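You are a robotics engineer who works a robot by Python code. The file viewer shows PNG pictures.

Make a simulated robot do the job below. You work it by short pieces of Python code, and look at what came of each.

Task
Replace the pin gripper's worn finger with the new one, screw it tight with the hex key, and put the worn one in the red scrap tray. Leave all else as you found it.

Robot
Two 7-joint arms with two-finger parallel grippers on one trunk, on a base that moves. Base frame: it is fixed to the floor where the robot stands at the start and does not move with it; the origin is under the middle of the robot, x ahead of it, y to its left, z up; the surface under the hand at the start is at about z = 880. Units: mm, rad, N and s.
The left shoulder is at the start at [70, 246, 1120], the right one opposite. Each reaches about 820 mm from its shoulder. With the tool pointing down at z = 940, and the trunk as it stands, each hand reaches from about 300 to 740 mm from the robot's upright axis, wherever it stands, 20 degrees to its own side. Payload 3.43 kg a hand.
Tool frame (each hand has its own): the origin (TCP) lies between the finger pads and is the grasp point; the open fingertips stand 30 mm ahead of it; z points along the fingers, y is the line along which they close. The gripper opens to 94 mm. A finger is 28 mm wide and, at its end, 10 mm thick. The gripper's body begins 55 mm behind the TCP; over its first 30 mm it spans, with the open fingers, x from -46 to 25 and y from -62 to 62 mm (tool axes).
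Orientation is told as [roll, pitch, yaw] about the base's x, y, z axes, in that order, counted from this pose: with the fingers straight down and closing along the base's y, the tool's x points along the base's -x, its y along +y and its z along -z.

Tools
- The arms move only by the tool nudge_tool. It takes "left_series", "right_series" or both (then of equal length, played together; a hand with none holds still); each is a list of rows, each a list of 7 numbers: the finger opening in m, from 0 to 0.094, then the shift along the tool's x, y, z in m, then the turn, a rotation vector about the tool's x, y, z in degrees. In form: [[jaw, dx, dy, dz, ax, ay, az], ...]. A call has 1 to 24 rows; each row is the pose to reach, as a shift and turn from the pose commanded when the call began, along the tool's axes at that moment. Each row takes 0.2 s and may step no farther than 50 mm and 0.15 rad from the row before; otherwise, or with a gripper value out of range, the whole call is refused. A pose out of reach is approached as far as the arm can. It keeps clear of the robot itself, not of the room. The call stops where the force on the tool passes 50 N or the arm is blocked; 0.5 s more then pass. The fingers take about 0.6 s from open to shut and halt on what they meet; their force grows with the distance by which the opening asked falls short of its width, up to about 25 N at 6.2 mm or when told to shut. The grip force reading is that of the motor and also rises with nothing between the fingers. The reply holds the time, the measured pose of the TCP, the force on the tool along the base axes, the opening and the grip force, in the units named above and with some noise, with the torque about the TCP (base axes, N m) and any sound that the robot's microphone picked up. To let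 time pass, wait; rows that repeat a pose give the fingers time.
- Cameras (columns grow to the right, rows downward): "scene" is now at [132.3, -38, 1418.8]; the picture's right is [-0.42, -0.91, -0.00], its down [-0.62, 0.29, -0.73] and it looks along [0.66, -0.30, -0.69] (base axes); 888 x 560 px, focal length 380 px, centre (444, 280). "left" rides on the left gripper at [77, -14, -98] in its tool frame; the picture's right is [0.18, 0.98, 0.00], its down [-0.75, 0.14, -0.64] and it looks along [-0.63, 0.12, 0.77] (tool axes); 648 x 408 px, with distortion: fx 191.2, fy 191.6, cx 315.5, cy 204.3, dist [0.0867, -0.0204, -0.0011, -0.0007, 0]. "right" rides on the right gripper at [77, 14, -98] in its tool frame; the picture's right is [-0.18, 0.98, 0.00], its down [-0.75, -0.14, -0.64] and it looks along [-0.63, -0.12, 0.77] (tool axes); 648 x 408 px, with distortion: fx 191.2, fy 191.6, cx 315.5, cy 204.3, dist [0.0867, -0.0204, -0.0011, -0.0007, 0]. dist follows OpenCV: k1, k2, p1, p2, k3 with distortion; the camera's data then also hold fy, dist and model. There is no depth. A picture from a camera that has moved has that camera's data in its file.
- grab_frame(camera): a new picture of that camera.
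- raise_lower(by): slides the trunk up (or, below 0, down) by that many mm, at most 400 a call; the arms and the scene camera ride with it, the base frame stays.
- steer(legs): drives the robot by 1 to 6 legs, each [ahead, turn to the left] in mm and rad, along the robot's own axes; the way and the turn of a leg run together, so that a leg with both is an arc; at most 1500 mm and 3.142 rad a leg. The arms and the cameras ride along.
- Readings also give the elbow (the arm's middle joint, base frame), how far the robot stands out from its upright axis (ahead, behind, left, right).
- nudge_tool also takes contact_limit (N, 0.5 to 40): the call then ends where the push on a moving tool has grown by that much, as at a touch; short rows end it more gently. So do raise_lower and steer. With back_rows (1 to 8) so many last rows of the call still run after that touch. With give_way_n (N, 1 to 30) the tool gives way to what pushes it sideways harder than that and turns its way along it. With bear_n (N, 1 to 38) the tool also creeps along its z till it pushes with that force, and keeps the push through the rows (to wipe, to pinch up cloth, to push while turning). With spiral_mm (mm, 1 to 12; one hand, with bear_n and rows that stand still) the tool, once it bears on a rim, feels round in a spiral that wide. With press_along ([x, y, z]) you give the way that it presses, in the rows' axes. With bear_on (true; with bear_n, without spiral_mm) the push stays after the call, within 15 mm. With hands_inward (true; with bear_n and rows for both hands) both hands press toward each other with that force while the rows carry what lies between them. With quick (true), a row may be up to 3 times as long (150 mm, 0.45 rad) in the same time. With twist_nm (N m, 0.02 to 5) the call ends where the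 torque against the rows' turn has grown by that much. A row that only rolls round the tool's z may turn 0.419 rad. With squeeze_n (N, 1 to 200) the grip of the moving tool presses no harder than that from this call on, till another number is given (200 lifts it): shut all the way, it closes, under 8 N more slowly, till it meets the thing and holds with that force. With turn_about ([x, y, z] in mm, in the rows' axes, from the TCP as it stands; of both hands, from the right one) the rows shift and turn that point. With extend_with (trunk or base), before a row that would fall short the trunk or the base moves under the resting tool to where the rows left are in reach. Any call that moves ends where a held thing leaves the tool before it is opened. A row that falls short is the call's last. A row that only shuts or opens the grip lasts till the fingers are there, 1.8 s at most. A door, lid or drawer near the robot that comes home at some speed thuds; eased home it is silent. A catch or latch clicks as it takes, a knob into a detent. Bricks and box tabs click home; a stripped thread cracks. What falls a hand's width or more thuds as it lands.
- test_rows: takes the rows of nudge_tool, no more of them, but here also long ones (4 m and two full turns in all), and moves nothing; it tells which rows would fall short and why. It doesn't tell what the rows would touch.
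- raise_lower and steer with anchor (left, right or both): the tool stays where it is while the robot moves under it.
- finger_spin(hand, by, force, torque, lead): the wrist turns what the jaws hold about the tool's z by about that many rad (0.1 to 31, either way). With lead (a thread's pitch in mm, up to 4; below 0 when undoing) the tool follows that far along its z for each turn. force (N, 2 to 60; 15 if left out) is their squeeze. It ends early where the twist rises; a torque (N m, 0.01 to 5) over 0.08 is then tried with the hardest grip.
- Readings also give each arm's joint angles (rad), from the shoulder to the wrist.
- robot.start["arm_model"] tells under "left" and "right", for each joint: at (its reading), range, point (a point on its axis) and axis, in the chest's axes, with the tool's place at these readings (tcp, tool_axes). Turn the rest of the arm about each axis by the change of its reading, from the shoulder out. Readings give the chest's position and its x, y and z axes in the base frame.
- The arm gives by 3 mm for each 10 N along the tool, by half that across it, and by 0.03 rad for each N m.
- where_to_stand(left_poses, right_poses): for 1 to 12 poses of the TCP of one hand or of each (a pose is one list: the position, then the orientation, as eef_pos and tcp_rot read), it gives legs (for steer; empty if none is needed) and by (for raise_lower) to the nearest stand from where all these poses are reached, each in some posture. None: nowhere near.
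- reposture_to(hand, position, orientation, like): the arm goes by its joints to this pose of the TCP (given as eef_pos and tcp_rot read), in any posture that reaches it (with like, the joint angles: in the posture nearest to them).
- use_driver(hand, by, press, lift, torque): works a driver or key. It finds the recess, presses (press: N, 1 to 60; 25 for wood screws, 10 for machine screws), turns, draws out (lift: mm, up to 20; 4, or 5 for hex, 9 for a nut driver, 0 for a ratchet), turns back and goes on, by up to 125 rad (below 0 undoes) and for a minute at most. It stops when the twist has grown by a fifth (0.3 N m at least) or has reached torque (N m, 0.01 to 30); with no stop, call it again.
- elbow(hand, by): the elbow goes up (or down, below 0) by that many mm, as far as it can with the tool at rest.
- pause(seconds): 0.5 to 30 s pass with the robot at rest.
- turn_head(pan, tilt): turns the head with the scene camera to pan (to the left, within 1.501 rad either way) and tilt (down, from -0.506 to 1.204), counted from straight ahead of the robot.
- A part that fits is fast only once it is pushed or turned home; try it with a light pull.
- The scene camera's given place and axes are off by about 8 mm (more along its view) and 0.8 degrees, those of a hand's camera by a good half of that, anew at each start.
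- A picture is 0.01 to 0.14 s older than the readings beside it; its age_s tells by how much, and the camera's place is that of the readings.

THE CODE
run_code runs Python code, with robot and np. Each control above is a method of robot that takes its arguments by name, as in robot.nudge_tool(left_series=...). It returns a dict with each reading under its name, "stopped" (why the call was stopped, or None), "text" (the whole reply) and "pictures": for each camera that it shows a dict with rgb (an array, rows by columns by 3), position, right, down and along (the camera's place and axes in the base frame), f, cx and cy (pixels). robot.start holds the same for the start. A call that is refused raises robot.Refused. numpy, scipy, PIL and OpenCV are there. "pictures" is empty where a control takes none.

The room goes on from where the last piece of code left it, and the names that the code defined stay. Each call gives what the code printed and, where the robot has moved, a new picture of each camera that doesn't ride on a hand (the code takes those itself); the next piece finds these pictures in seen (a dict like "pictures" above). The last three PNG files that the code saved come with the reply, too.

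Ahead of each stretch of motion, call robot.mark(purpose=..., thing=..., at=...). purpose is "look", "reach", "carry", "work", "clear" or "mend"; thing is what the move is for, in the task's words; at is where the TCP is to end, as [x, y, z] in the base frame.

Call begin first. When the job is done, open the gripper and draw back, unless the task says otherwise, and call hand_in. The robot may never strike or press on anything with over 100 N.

Request:
begin()

```text
The code runs in /workdir/runs/start0.
time_s: 0.0
left_eef_pos: [504.0, -54.5, 1191.7]
left_tcp_rot: [0.0, -0.002, 0.0]
left_force: [0.4, -0.5, 0.3]
left_torque: [-0.02, -0.03, 0.0]
left_grip_width: 93.9
left_grip_force: 0.2
left_joint angles: [2.484, -0.202, 0.827, 0.894, 0.319, -2.014, 1.431]
left_elbow: [256.7, 167.1, 1329.1]
right_eef_pos: [368.6, -381.2, 1180.8]
right_tcp_rot: [-0.001, 0.0, 0.002]
right_force: [-0.6, 0.4, -0.9]
right_torque: [0.01, 0.01, -0.04]
right_grip_width: 94.1
right_grip_force: 0.1
right_joint angles: [2.96, 1.306, 0.801, 1.901, 0.112, -2.745, 1.768]
right_elbow: [107.9, -521.4, 1211.2]
trunk travel left (down, up): [-700.0, 140.0]
robot x, y, heading: [-1.7, 1.4, -0.003]
stands out: [556.0, 272.0, 310.0, 592.0]
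chest position: [-0.4, -0.9, 1119.0]
chest axes: [[1.0, 0.0, -0.0001], [0.0, 1.0, 0.0002], [0.0001, -0.0002, 1.0]]
head pan, tilt: [-0.429, 0.756]
at 0 s; pictures: scene
```

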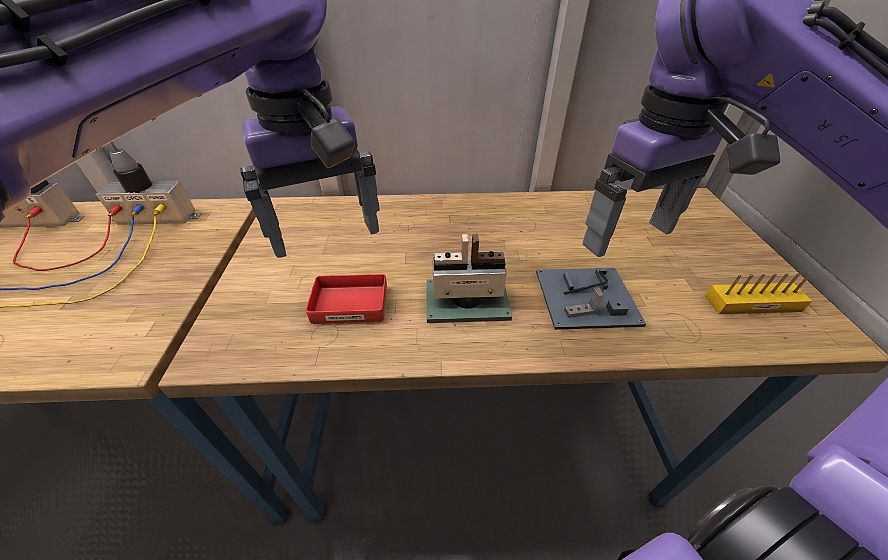

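```python
from PIL import Image
import cv2, json
print(robot.start.keys())
def save(p,name,crop=None,scale=1):
    im=Image.fromarray(p['rgb'])
    if crop: im=im.crop(crop)
    if scale!=1: im=im.resize((int(im.width*scale),int(im.height*scale)),Image.LANCZOS)
    im.save(name)
S=robot.grab_frame(camera='scene'); L=robot.grab_frame(camera='left'); R=robot.grab_frame(camera='right')
s0=S['pictures']['scene']; l0=L['pictures']['left']; r0=R['pictures']['right']
for p in (s0,l0,r0): print({k:v for k,v in p.items() if k!='rgb'})
save(s0,'s.png',(400,210,680,350),5)
save(l0,'l.png',None,2); save(r0,'r.png',None,2)
print(robot.start['arm_model'])
```

```text
dict_keys(['stopped', 'text', 'time_s', 'left_eef_pos', 'left_tcp_rot', 'left_force', 'left_torque', 'left_grip_width', 'left_grip_force', 'left_joint angles', 'left_elbow', 'right_eef_pos', 'right_tcp_rot', 'right_force', 'right_torque', 'right_grip_width', 'right_grip_force', 'right_joint angles', 'right_elbow', 'trunk travel left (down, up)', 'robot x, y, heading', 'stands out', 'chest position', 'chest axes', 'head pan, tilt', 'pictures', 'arm_model'])
{'position': array([ 132.3,  -38. , 1418.8]), 'right': array([-4.168e-01, -9.090e-01, -1.000e-04]), 'down': array([-0.623 ,  0.2857, -0.7282]), 'along': array([ 0.662 , -0.3034, -0.6854]), 'f': 380.1, 'cx': 444.0, 'cy': 280.0, 'age_s': 0.106}
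{'position': array([ 426.3,  -69.2, 1289.5]), 'right': array([-1.828e-01,  9.831e-01, -1.000e-04]), 'down': array([0.7518, 0.1398, 0.6443]), 'along': array([ 0.6335,  0.1178, -0.7647]), 'f': 191.2, 'cx': 315.5, 'cy': 204.3, 'fy': 191.6, 'dist': array([ 0.0867, -0.0204, -0.0011, -0.0007,  0.    ]), 'model': 'radial', 'age_s': 0.117}
{'position': array([ 289.7, -367. , 1280.7]), 'right': array([0.1825, 0.9832, 0.0024]), 'down': array([ 0.7529, -0.1414,  0.6428]), 'along': array([ 0.6324, -0.1156, -0.766 ]), 'f': 191.2, 'cx': 315.5, 'cy': 204.3, 'fy': 191.6, 'dist': array([ 0.0867, -0.0204, -0.0011, -0.0007,  0.    ]), 'model': 'radial', 'age_s': 0.125}
{'left': {'at': [2.48448, -0.20228, 0.82798, 0.89308, 0.31852, -2.01498, 1.4303], 'range': [[-1.15192, 2.96706], [-0.40143, 2.56563], [-2.56563, 2.56563], [0.03491, 2.51327], [-2.86234, 2.86234], [-2.86234, 2.86234], [-3.00197, 3.00197]], 'point': [[69.9, 177.3, 0.0], [69.9, 246.5, 0.0], [121.8, 229.1, 67.4], [256.3, 167.0, 208.9], [339.1, 102.1, 244.5], [503.3, -54.3, 261.3], [503.4, -54.4, 206.3]], 'axis': [[0.0, -1.0, 0.0002], [-0.7918, 0.0001, 0.6107], [-0.5983, 0.2007, -0.7757], [0.6662, 0.6626, -0.3424], [-0.722, 0.688, -0.0735], [-0.8583, -0.1204, 0.4988], [-0.0016, 0.0004, 1.0]], 'slides': [False, False, False, False, False, False, False], 'tcp': [503.6, -54.4, 71.3], 'tool_axes': [[-1.0, 0.0007, -0.0016], [0.0007, 1.0, -0.0004], [0.0016, -0.0004, -1.0]]}, 'right': {'at': [2.96008, 1.30498, 0.80163, 1.90049, 0.11118, -2.74558, 1.76732], 'range': [[-1.15192, 2.96706], [-0.40143, 2.56563], [-2.56563, 2.56563], [0.03491, 2.51327], [-2.86234, 2.86234], [-2.86234, 2.86234], [-3.00197, 3.00197]], 'point': [[69.9, -176.8, 0.1], [69.9, -246.0, 0.1], [74.0, -329.8, 22.6], [107.6, -519.8, 91.5], [197.0, -492.5, 151.5], [367.6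, -380.8, 252.1], [367.7, -380.8, 197.1]], 'axis': [[0.0, -1.0, 0.0002], [0.9836, 0.0, -0.1804], [0.0474, -0.9648, 0.2586], [-0.5856, 0.1829, 0.7897], [0.7503, 0.4911, 0.4426], [0.8497, 0.1701, -0.4991], [0.0013, 0.0, -1.0]], 'slides': [False, False, False, False, False, False, False], 'tcp': [367.9, -380.8, 62.1], 'tool_axes': [[-1.0, -0.0011, -0.0013], [-0.0011, 1.0, 0.0], [0.0013, 0.0, -1.0]]}}
at 0 s; pictures: s.png, l.png, r.png
```

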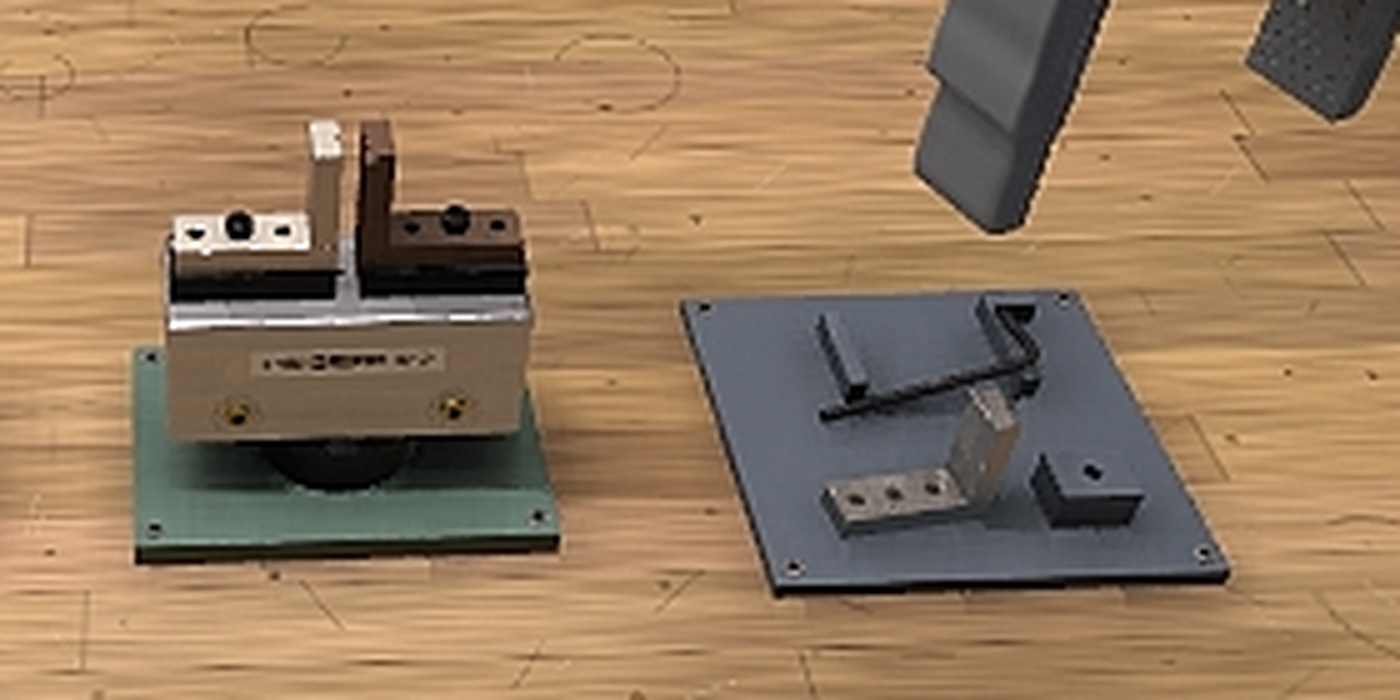

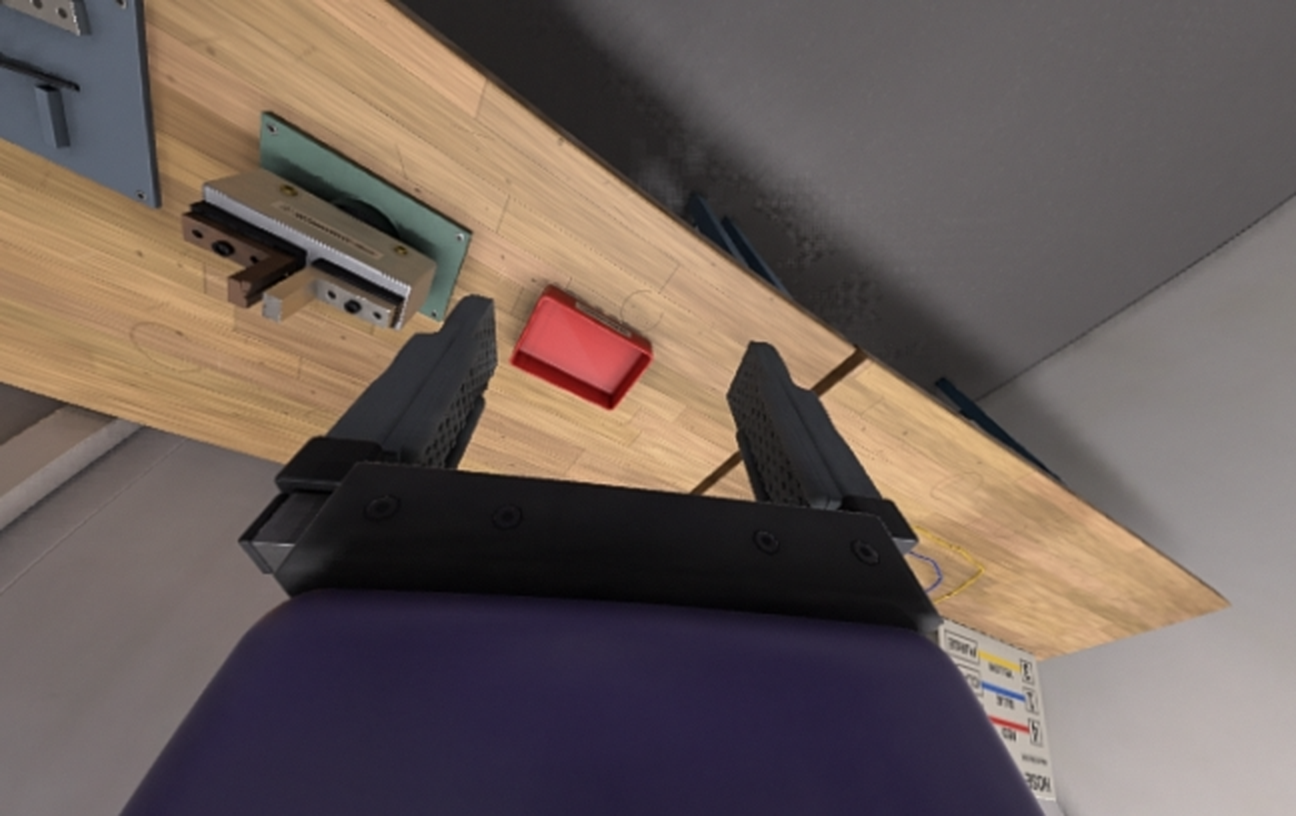

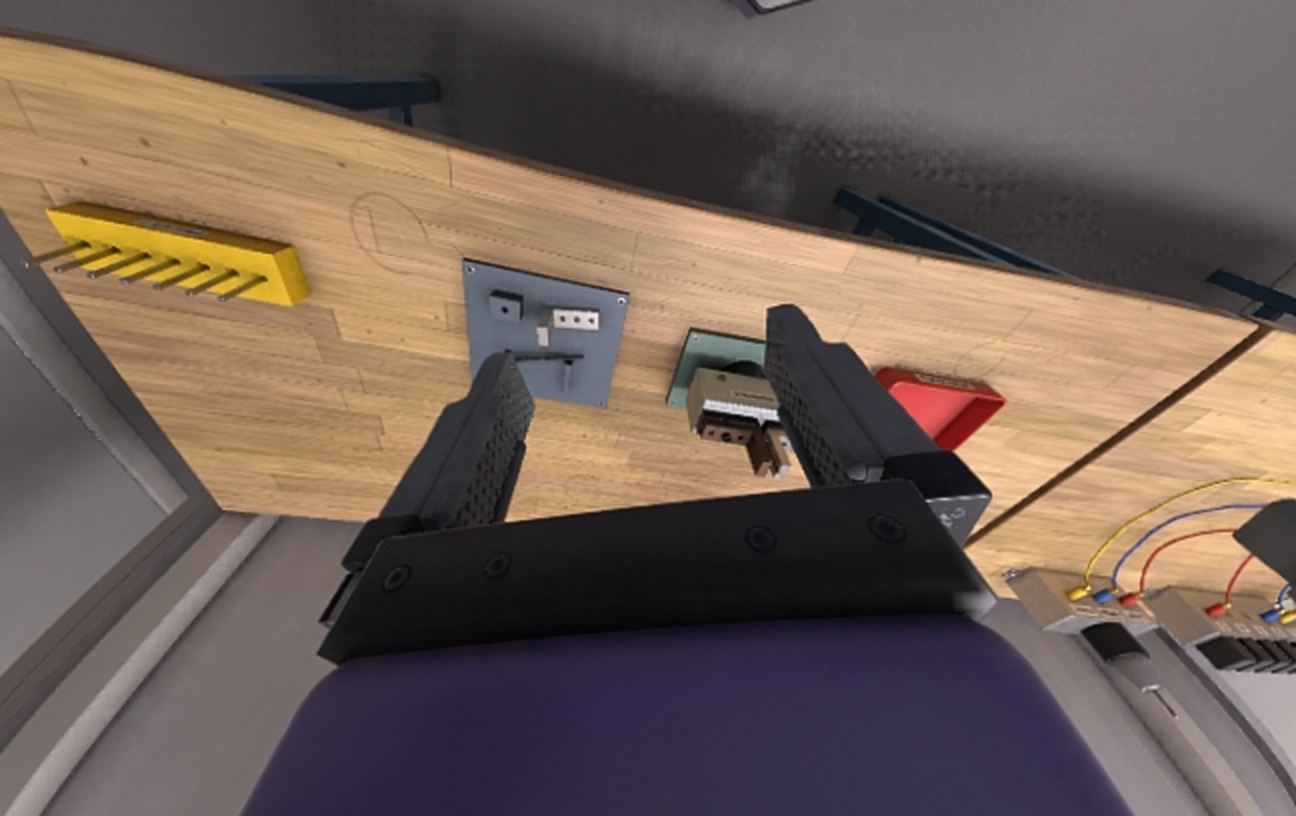

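```python
def grab(cam,n=1):
    ps=[robot.grab_frame(camera=cam)['pictures'][cam] for i in range(n)]
    p=dict(ps[-1]); p['rgb']=np.clip(np.mean([q['rgb'].astype(float) for q in ps],0)+.5,0,255).astype(np.uint8)
    for k in ('position','right','down','along'): p[k]=np.mean([q[k] for q in ps],0)
    return p
def KD(p):
    K=np.array([[p['f'],0,p['cx']],[0,p.get('fy',p['f']),p['cy']],[0,0,1.]])
    D=np.array(p.get('dist',[0,0,0,0,0]),float)
    return K,D
def Rm(p):
    M=np.array([p['right'],p['down'],p['along']]).T
    U,s,V=np.linalg.svd(M); return U@V
def ray(p,u,v):
    K,D=KD(p)
    x=cv2.undistortPointsIter(np.array([[[u,v]]],float),K,D,None,None,(3,100,1e-10))[0,0]
    d=Rm(p)@np.array([x[0],x[1],1.]); return np.array(p['position'],float),d/np.linalg.norm(d)
def onz(p,u,v,z):
    o,d=ray(p,u,v); return o+d*(z-o[2])/d[2]
def proj(p,X):
    K,D=KD(p); X=np.atleast_2d(np.array(X,float))
    c=(X-p['position'])@Rm(p)
    return cv2.projectPoints(c,np.zeros(3),np.zeros(3),K,D)[0][:,0,:]
def tri(obs):
    A=np.zeros((3,3));b=np.zeros(3);rs=[ray(*o) for o in obs]
    for o,d in rs:
        M=np.eye(3)-np.outer(d,d);A+=M;b+=M@o
    X=np.linalg.solve(A,b)
    return X,[np.linalg.norm(np.cross(X-o,d)) for o,d in rs]
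from PIL import ImageDraw
def zoom(p,name,crop,scale,marks=None,gamma=1,grid=10):
    a=p['rgb']
    if gamma!=1: a=(255*(a/255.)**gamma).astype(np.uint8)
    im=Image.fromarray(a).crop(crop); im=im.resize((im.width*scale,im.height*scale),Image.BICUBIC)
    d=ImageDraw.Draw(im)
    f=lambda u,v:((u-crop[0]+.5)*scale,(v-crop[1]+.5)*scale)
    if grid:
        for u in range(-(-crop[0]//grid)*grid,crop[2],grid):
            x,_=f(u,0); d.line([x,0,x,8],fill=(255,255,0)); d.text((x+2,8),str(u),fill=(255,255,0))
        for v in range(-(-crop[1]//grid)*grid,crop[3],grid):
            _,y=f(0,v); d.line([0,y,8,y],fill=(255,255,0)); d.text((10,y-5),str(v),fill=(255,255,0))
    if marks is not None:
        for u,v in marks:
            x,y=f(u,v); d.line([x-5,y,x+5,y],fill=(0,255,0)); d.line([x,y-5,x,y+5],fill=(0,255,0))
    im.save(name)
s0=grab('scene',6); l0=grab('left',6); r0=grab('right',6)
zoom(s0,'s.png',(530,255,660,335),10,gamma=.7)
zoom(r0,'r.png',(220,120,410,250),7,gamma=.7)
zoom(l0,'l.png',(0,0,250,180),5,gamma=.7)
```

```text
at 0 s; pictures: s.png, r.png, l.png
```

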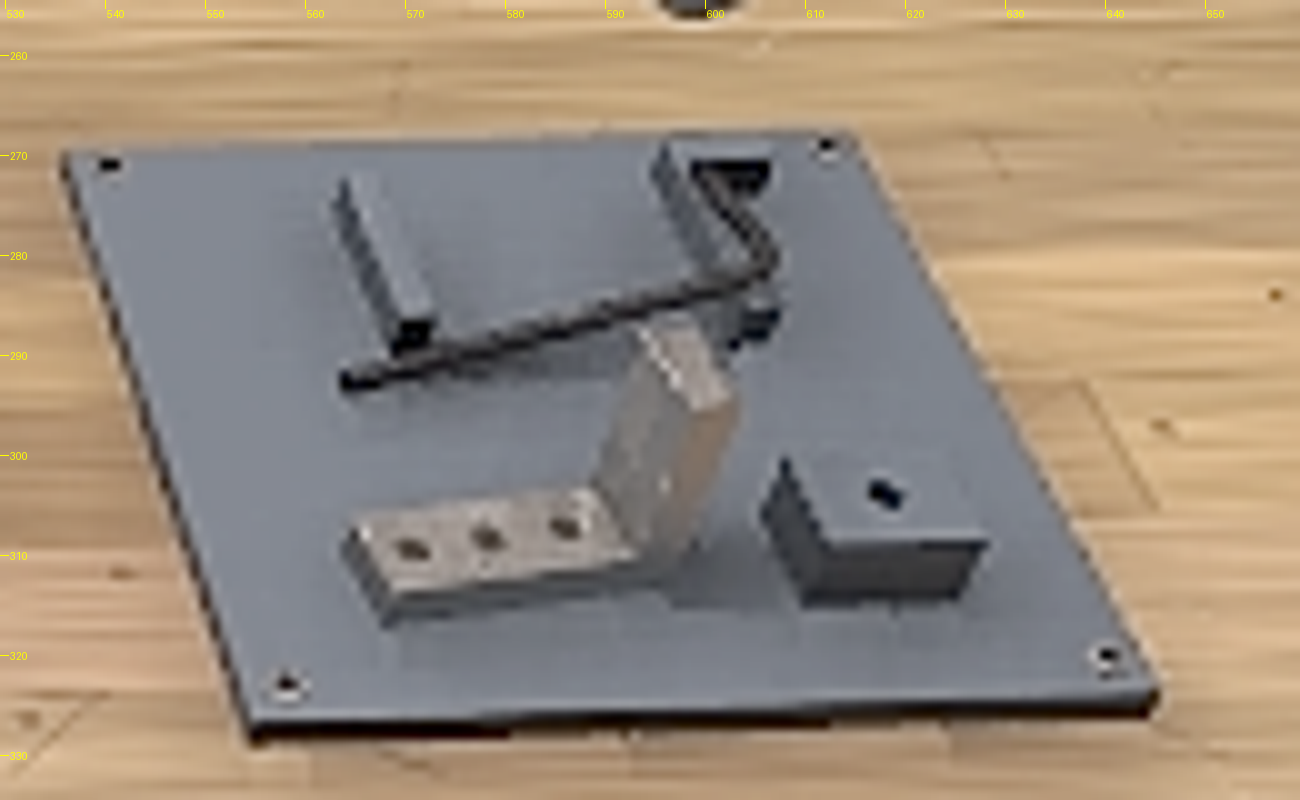

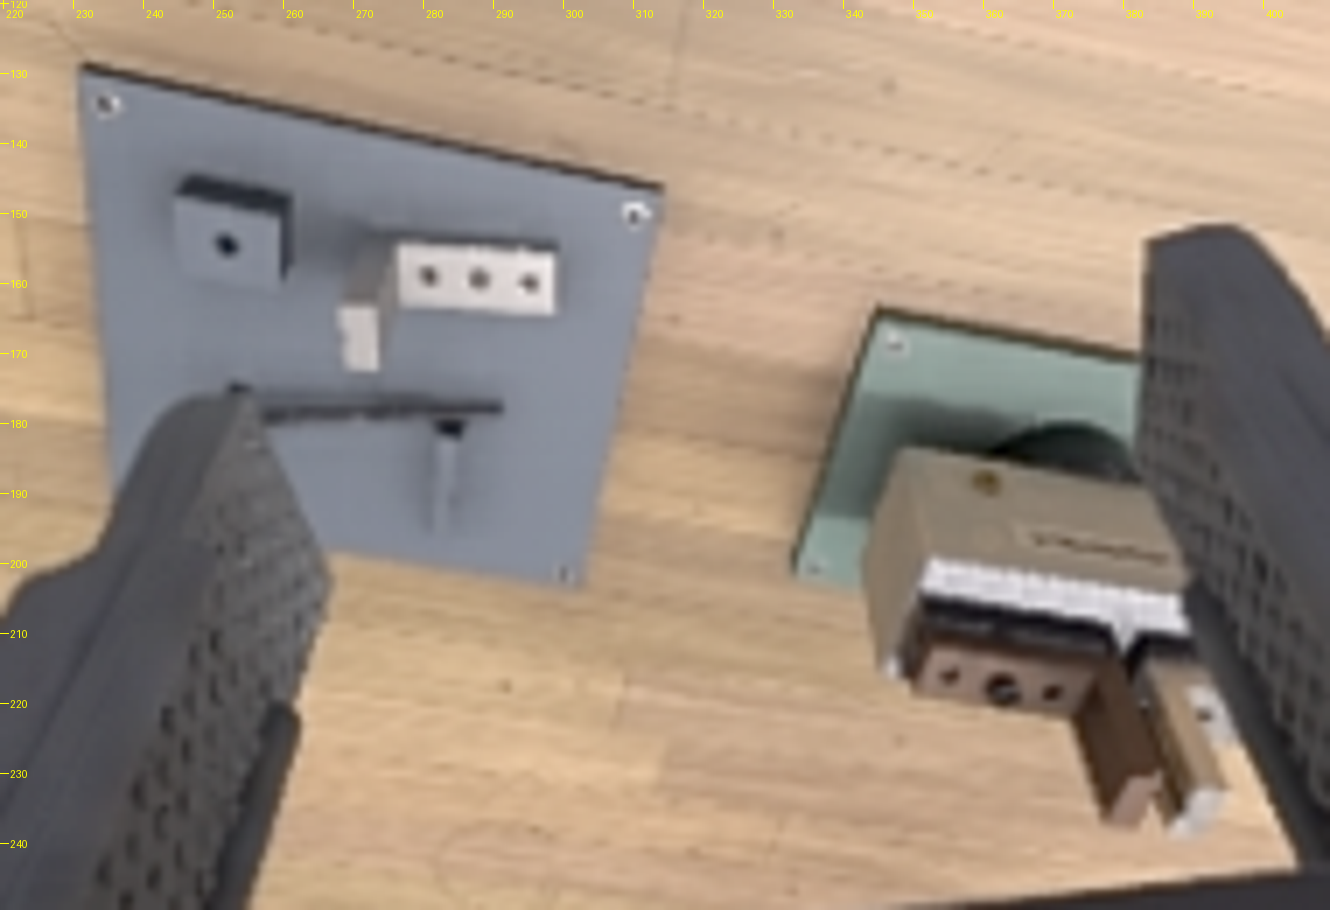

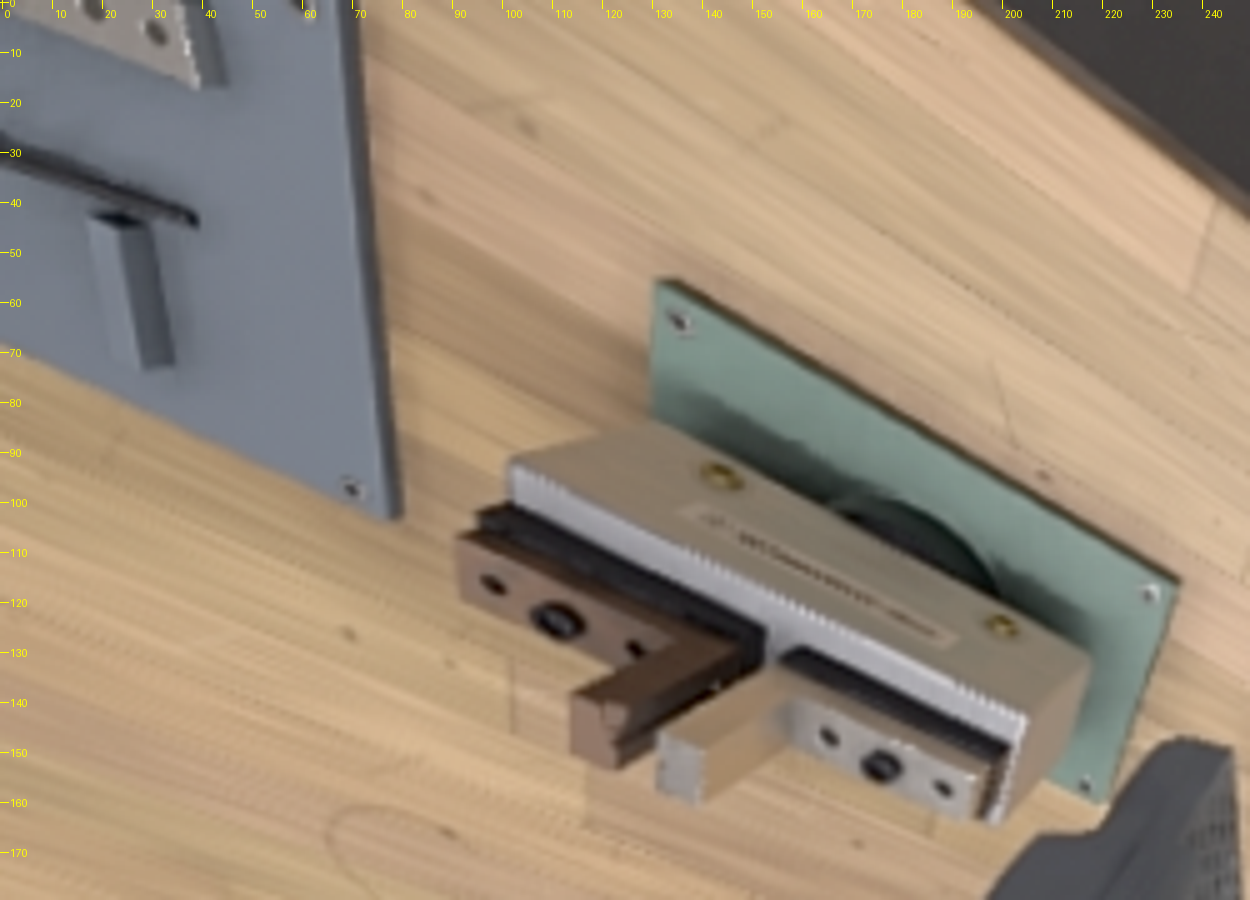

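```python
np.set_printoptions(precision=1,suppress=True)
zoom(s0,'s.png',(420,225,520,330),10,gamma=.7)
pts={
'plateNL':[(s0,558.3,322.8),(r0,310,150.2)],
'plateNR':[(s0,640.3,320),(r0,234.5,134.3)],
'plateFL':[(s0,540.5,270.8),(r0,300,201.3),(l0,70,97.3)],
'blockhole':[(s0,618,303.8),(r0,252,154.3)],
'nf1':[(s0,570.8,309.3),(r0,295.2,159.8),(l0,31,6)],
'nf2':[(s0,578.2,308.2),(r0,288,159.3)],
'nf3':[(s0,586,307),(r0,280.8,158.8)],
'keyend':[(s0,563.7,292.5),(r0,291,177.6),(l0,39,43.4)],
'restLnear':[(s0,571,286.3),(r0,283.8,181.5),(l0,22.5,44)],
'restLfar':[(s0,566,271.7),(r0,282.3,196),(l0,28.5,73)],
'screwW':[(s0,490.8,252.5),(r0,363,218.5),(l0,111,124)],
'screwG':[(s0,447.5,254.5),(l0,175.6,153)],
'greenNR':[(s0,507.3,312.8),(r0,347.3,168.6),(l0,135.5,64)],
'greenNL':[(s0,430.5,315.2),(l0,229.5,118.2)],
}
for k,o in pts.items():
    X,e=tri(o); print(k,X,np.array(e))
```

```text
plateNL [ 455.5 -410.3  894.3] [3.9 3.9]
plateNR [ 400.4 -553.5  889. ] [3.2 3.2]
plateFL [ 589.1 -465.2  894.6] [6.4 2.8 5.2]
blockhole [ 438.  -528.   907.9] [3.4 3.4]
nf1 [ 470.3 -447.2  901.7] [5.8 3.2 5. ]
nf2 [ 464.  -459.8  901.9] [3.6 3.6]
nf3 [ 460.1 -474.5  902.2] [3.6 3.6]
keyend [ 516.8 -469.6  893.4] [5.4 2.7 4.7]
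restLnear [ 519.9 -487.4  900.5] [5.6 2.9 4.8]
restLfar [ 559.8 -504.   900.5] [6.8 3.7 4.9]
screwW [ 569.1 -324.  1004.5] [5.5 2.6 3.6]
screwG [ 612.  -266.2  984.2] [2.1 2.1]
greenNR [ 514.3 -338.1  898. ] [5.8 3.1 4.6]
greenNL [ 578.7 -215.2  876.3] [0.8 0.8]
at 0 s; pictures: s.png
```

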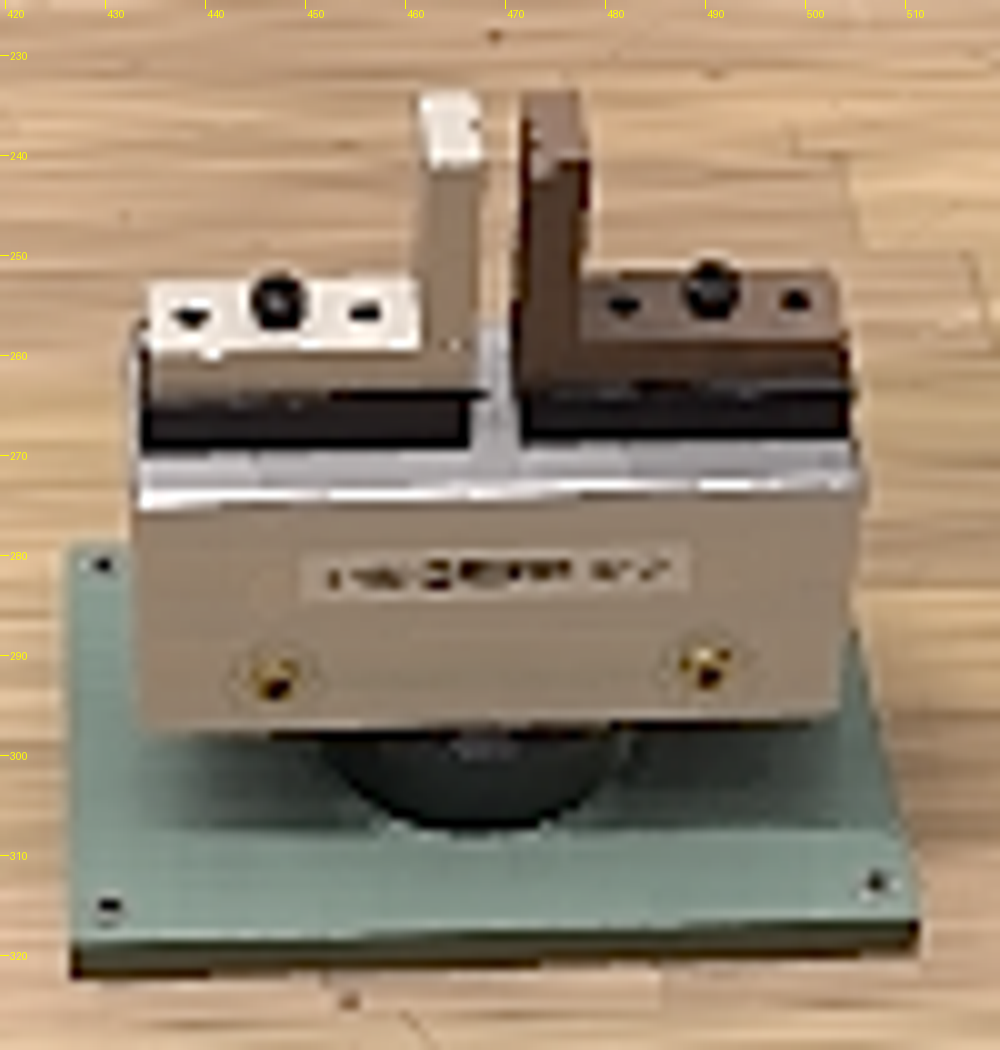

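```python
for n,(u,v,z) in dict(edgeL=(165,387,880),edgeR=(884,360,880),edgeM=(520,374,880),tray1=(308,310,905),tray2=(385,309,905),tray3=(387,274,905),tray4=(316,276,905),legR=(655,502,0),legL=(318,518,0)).items():
    print(n,onz(s0,u,v,z))
from scipy.spatial.transform import Rotation as Rot
R0=np.diag([-1.,1,-1])
def rpy2R(r): return Rot.from_euler('xyz',r).as_matrix()@R0
def R2rpy(R): return Rot.from_matrix(R@R0.T).as_euler('xyz')
yaw=-0.37
print(robot.where_to_stand(left_poses=[[569,-324,1090,0,0,yaw],[569,-324,1090,0,0,yaw-0.7],[569,-324,1090,0,0,yaw+0.7]],right_poses=[[569,-324,1020,0,0,yaw],[640,-110,930,0,0,yaw],[438,-528,930,0,0,yaw],[510,-510,920,0,0,yaw]])['text'])
```

```text
edgeL [611.9 230.9 880. ]
edgeR [ 163.4 -870.2  880. ]
edgeM [ 396.6 -296.1  880. ]
tray1 [659.3  -7.3 905. ]
tray2 [ 603.2 -135.4  905. ]
tray3 [ 692.2 -168.8  905. ]
tray4 [745.6 -38.2 905. ]
legR [ 217.6 -857.     0. ]
legL [642.  181.8   0. ]
legs: [[0.0, -0.244], [309.2, 0.0], [0.0, -0.017]]
by: 100.0
at 0 s; pictures: scene
```

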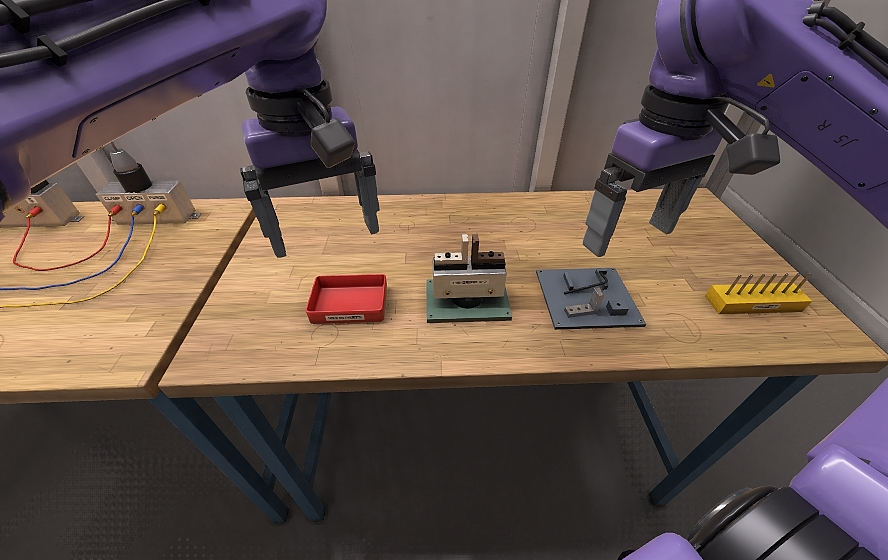

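```python
from scipy.optimize import least_squares
AM=robot.start['arm_model']
def fk(h,q):
    m=AM[h]; R=np.eye(3); t=np.zeros(3); pts=[]
    for i in range(7):
        p=np.array(m['point'][i]); a=np.array(m['axis'][i]); a=a/np.linalg.norm(a)
        pts.append(R@p+t)
        Ri=Rot.from_rotvec(a*(q[i]-m['at'][i])).as_matrix()
        t=t+R@(p-Ri@p); R=R@Ri
    return R@np.array(m['tcp'])+t, R@np.array(m['tool_axes']).T, pts
def ik(h,P,Rt,q0,w=3.):
    lo,hi=np.array(AM[h]['range']).T
    def f(q):
        p,R,_=fk(h,q); return np.r_[p-P,300*Rot.from_matrix(Rt@R.T).as_rotvec(),w*(q-q0)]
    s=least_squares(f,np.clip(q0,lo+.061,hi-.061),bounds=(lo+.06,hi-.06))
    return s.x,np.linalg.norm(s.fun[:6])
def Rz(a): return Rot.from_euler('z',a,degrees=True).as_matrix()
def Ry(a): return Rot.from_euler('y',a,degrees=True).as_matrix()
def Rx(a): return Rot.from_euler('x',a,degrees=True).as_matrix()
def path(h,q,wps,cz=1119):
    p,R,_=fk(h,q)
    for name,P,Rt in wps:
        P=np.array(P,float)-[0,0,cz]; rv=Rot.from_matrix(Rt@R.T).as_rotvec(); emax=0
        for s in np.linspace(0,1,7)[1:]:
            q,e=ik(h,p+(P-p)*s,Rot.from_rotvec(rv*s).as_matrix()@R,q); emax=max(e,emax)
        p,R=P,Rt
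        print(h,name,np.round(q,2).tolist(),round(e,1),round(emax,1),'elbow',fk(h,q)[2][3]+[0,0,cz])
    return q
qL=np.array(AM['left']['at']);qR=np.array(AM['right']['at'])
for h in AM:
    a=np.array(AM[h]['axis']); print([round(np.degrees(np.arccos(a[i]@a[i+1]))) for i in range(6)])
def T(u,w,z,u0,w0): return [w-w0,u-u0,z]
print('B'); u0,w0=-200,170
path('left',qL,[('key',T(-265,660,925,u0,w0),Rz(-80)@R0),('hand',[450,20,1130],Rx(-45)@Rz(-90)@R0),('screw',T(-96,646,1025,u0,w0),Rz(-90)@R0),('block',T(-322,606,935,u0,w0),Rz(-90)@R0),('tray',T(128,635,925,u0,w0),Rz(-90)@R0),('new',T(-275,600,925,u0,w0),Rz(-82)@R0),('mid',T(-200,620,1080,u0,w0),Rz(0)@R0),('put',T(-85,646,1020,u0,w0),Rz(90)@R0)])
path('right',qR,[('hand',[450,-20,1170],Rx(45)@Rz(90)@R0),('screw',T(-96,646,1100,u0,w0),Rz(90)@R0),('screw',T(-96,646,1100,u0,w0),Rz(30)@R0),('screw',T(-96,646,1100,u0,w0),Rz(150)@R0)])
print('A'); u0,w0=-30,170
path('right',qR,[('key',T(-265,660,925,u0,w0),Rz(-80)@R0),('hand',[450,0,1130],Rz(45)@Ry(-50)@R0),('screw',T(-96,646,1025,u0,w0),Rz(90)@R0),('block',T(-322,606,935,u0,w0),Rz(90)@R0),('tray',T(128,635,925,u0,w0),Rz(90)@R0),('mid',T(-200,620,1080,u0,w0),Rz(0)@R0),('new',T(-275,600,925,u0,w0),Rz(-82)@R0),('mid',T(-200,620,1080,u0,w0),Rz(0)@R0),('put',T(-85,646,1020,u0,w0),Rz(90)@R0)])
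```

```text
[90, 90, 90, 90, 60, 60]
[90, 90, 90, 90, 60, 60]
B
left key [2.05, -0.05, 0.98, 1.36, -0.53, -1.35, 0.11] 0.0 0.0 elbow [ 333.3  206.2 1236.1]
left hand [2.13, 0.79, 1.35, 1.88, -0.41, -1.12, -0.33] 0.0 0.0 elbow [ 263.6  431.9 1232.2]
left screw [2.27, 0.53, 1.03, 1.78, -0.53, -1.6, -0.08] 0.0 0.0 elbow [ 281.   370.5 1276.3]
left block [2.04, -0.15, 1.1, 1.38, -0.57, -1.41, 0.13] 0.0 0.0 elbow [ 328.2  176.9 1233.7]
left tray [2.3, 1.14, 0.71, 1.94, -0.9, -1.56, -0.46] 0.0 0.0 elbow [ 188.6  501.1 1195. ]
left new [2.07, -0.01, 1.06, 1.58, -0.64, -1.32, 0.26] 0.0 0.0 elbow [ 330.1  217.6 1246.1]
left mid [2.58, 0.08, 0.84, 1.6, -0.06, -1.47, 1.33] 0.0 0.0 elbow [ 240.1  247.9 1355.1]
left put [2.75, -0.04, 0.34, 1.8, 0.2, -1.13, 2.28] 0.0 0.0 elbow [ 205.4  224.9 1375.7]
right hand [2.07, 0.77, 1.52, 1.81, -0.4, -1.27, -0.21] 0.0 0.1 elbow [ 270.4 -427.3 1227. ]
right screw [2.2, -0.11, 1.25, 1.11, -0.25, -1.88, 0.13] 0.0 0.0 elbow [ 306.1 -185.4 1278.1]
right screw [2.36, -0.19, 1.01, 1.11, -0.03, -1.74, 1.0] 0.0 0.0 elbow [ 278.5 -167.  1306.2]
right screw [2.02, -0.08, 1.5, 1.11, -0.42, -2.07, -0.73] 0.0 0.0 elbow [ 328.6 -193.8 1241.9]
A
right key [2.22, 0.81, 0.77, 1.87, -0.82, -1.4, 2.6] 0.0 0.0 elbow [ 253.1 -442.5 1231.3]
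right hand [2.23, 0.77, 1.37, 2.2, -1.39, -0.97, 1.1] 0.0 0.0 elbow [ 254.7 -425.7 1254.3]
right screw [2.04, 0.5, 1.29, 1.72, -0.61, -1.78, 0.13] 0.0 0.0 elbow [ 312.5 -358.6 1234.1]
right block [1.96, 1.25, 1.17, 2.08, -0.93, -1.78, -0.21] 0.0 0.0 elbow [ 183.7 -511.8 1152.9]
right tray [1.76, -0.24, 1.32, 1.09, -0.76, -1.68, 0.21] 0.0 0.0 elbow [ 341.3 -150.5 1163. ]
right mid [2.52, 0.7, 0.91, 1.89, -0.39, -1.72, 1.42] 0.0 0.0 elbow [ 222.9 -415.6 1299.6]
right new [2.58, 0.71, 0.38, 2.12, -0.75, -1.11, 2.52] 0.0 0.0 elbow [ 213.7 -425.8 1297.2]
right mid [2.52, 0.7, 0.9, 1.89, -0.39, -1.71, 1.41] 0.0 0.0 elbow [ 222.2 -414.7 1301. ]
right put [2.03, 0.46, 1.3, 1.7, -0.62, -1.78, 0.14] 0.0 0.0 elbow [ 317.5 -350.2 1231.3]
at 0 s; pictures: none, as the robot has not moved
```

```python
def show(r,keys=None):
    print('stopped:',r['stopped'])
    for l in r['text'].split('\n'):
        if not any(l.startswith(k) for k in ('trunk travel','stands out','chest axes','head pan','left_elbow','right_elbow')): print(l)
robot.mark(purpose='reach',thing='hex key',at=[304,-553,1181])
r=robot.steer(legs=[[170,-0.5]]); print(r['text'])
robot.mark(purpose='look',thing="pin gripper's worn finger",at=list(map(float,r['right_eef_pos'])))
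r=robot.turn_head(pan=-0.12,tilt=0.85)
s1=grab('scene',6); l1=grab('left',6); r1=grab('right',6)
save(l1,'l.png',None,2); save(r1,'r.png',None,2)
```

```text
time_s: 2.3
left_eef_pos: [579.5, -334.6, 1190.6]
left_tcp_rot: [0.003, 0.001, -0.506]
left_force: [-0.4, 0.0, -1.0]
left_torque: [0.0, 0.01, 0.0]
left_grip_width: 93.9
left_grip_force: 0.0
left_joint angles: [2.485, -0.202, 0.827, 0.894, 0.319, -2.016, 1.431]
left_elbow: [472.2, -20.3, 1332.1]
right_eef_pos: [302.2, -555.4, 1180.8]
right_tcp_rot: [0.002, -0.001, -0.505]
right_force: [-0.2, -0.5, 0.8]
right_torque: [0.01, 0.01, -0.01]
right_grip_width: 94.1
right_grip_force: 0.1
right_joint angles: [2.962, 1.306, 0.799, 1.901, 0.112, -2.745, 1.768]
right_elbow: [6.4, -551.0, 1210.1]
trunk travel left (down, up): [-700.0, 140.0]
robot x, y, heading: [167.2, -44.4, -0.501]
stands out: [557.0, 272.0, 310.0, 593.0]
chest position: [166.1, -42.9, 1119.5]
chest axes: [[0.8749, -0.4842, -0.0009], [0.4842, 0.8749, 0.0007], [0.0004, -0.0011, 1.0]]
head pan, tilt: [-0.429, 0.756]
at 4 s; pictures: scene, l.png, r.png
```

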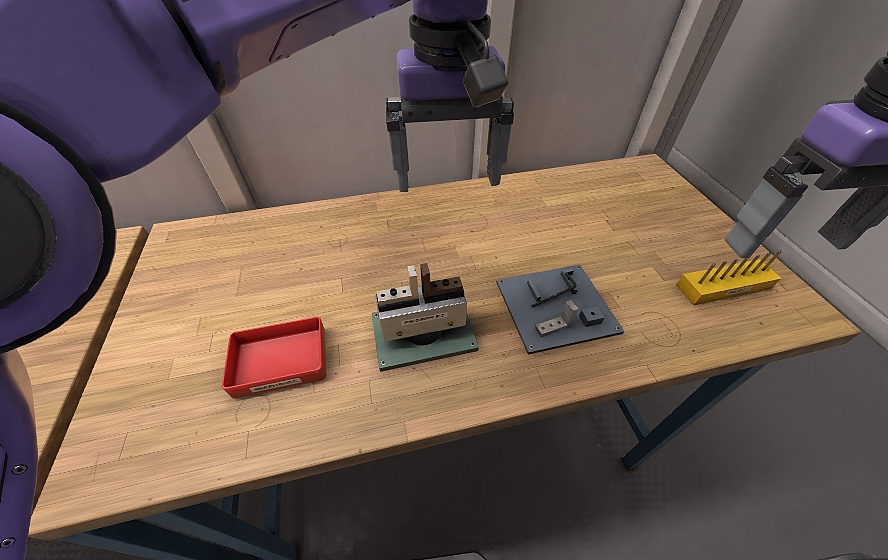

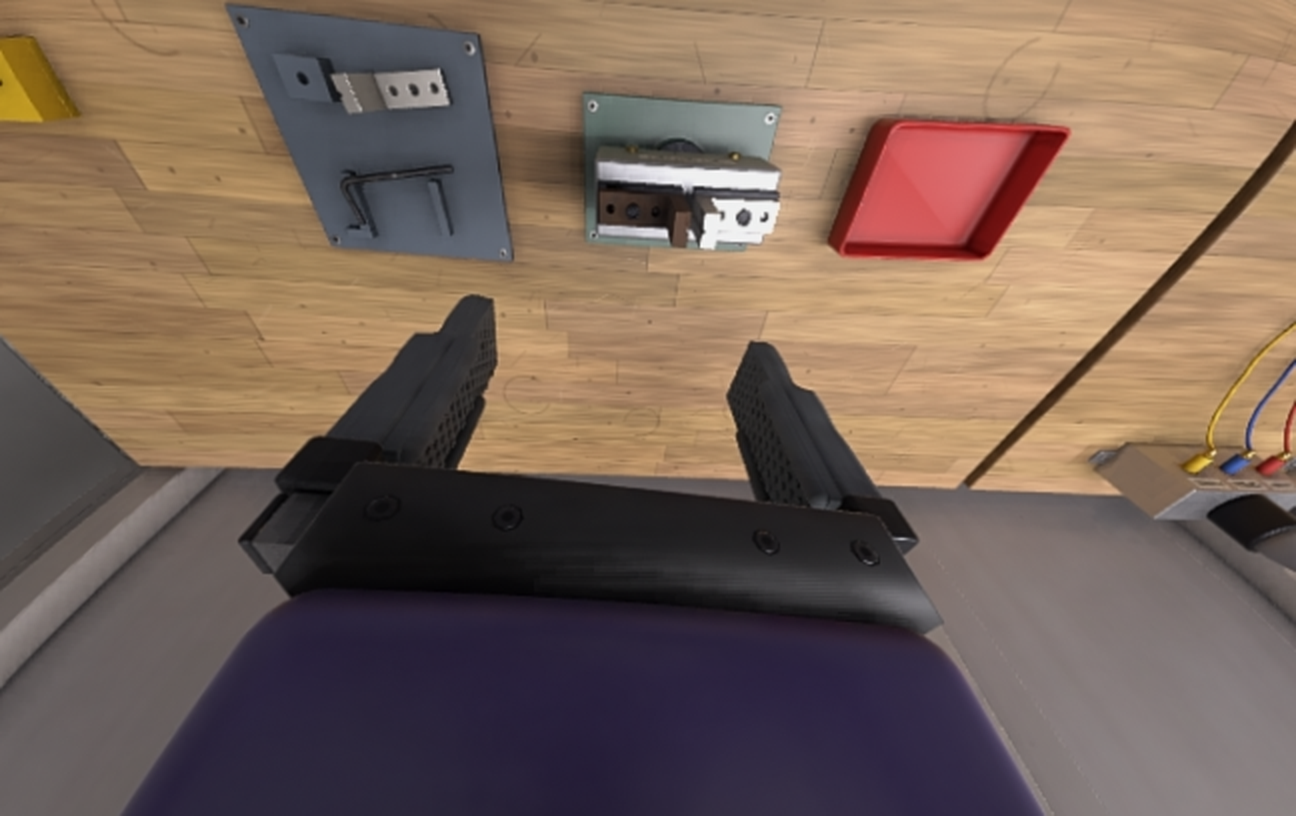

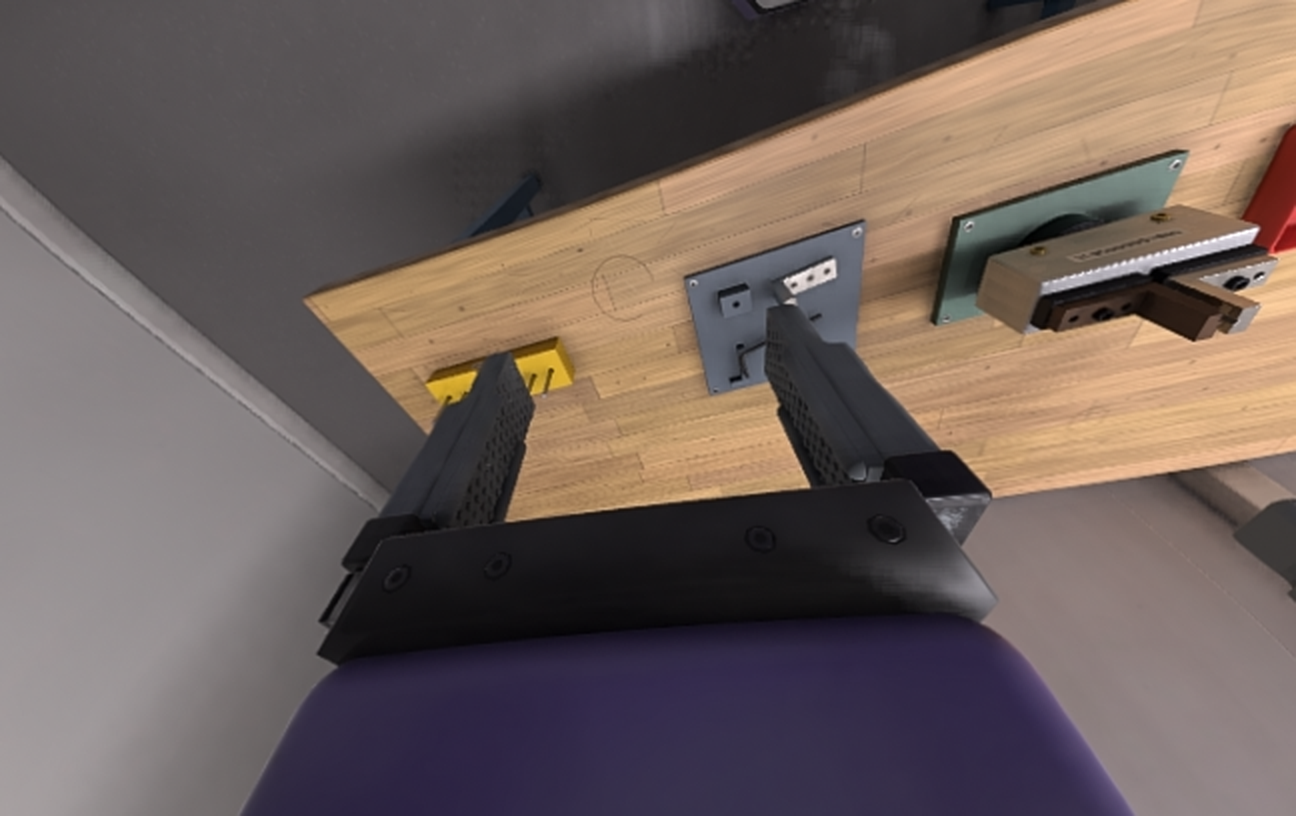

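```python
zoom(l1,'l.png',(105,0,265,140),8,gamma=.65)
zoom(s1,'s.png',(490,258,630,360),9,gamma=.65)
zoom(l1,'l2.png',(285,40,400,130),11,gamma=.65)
```

```text
at 4 s; pictures: l.png, s.png, l2.png
```

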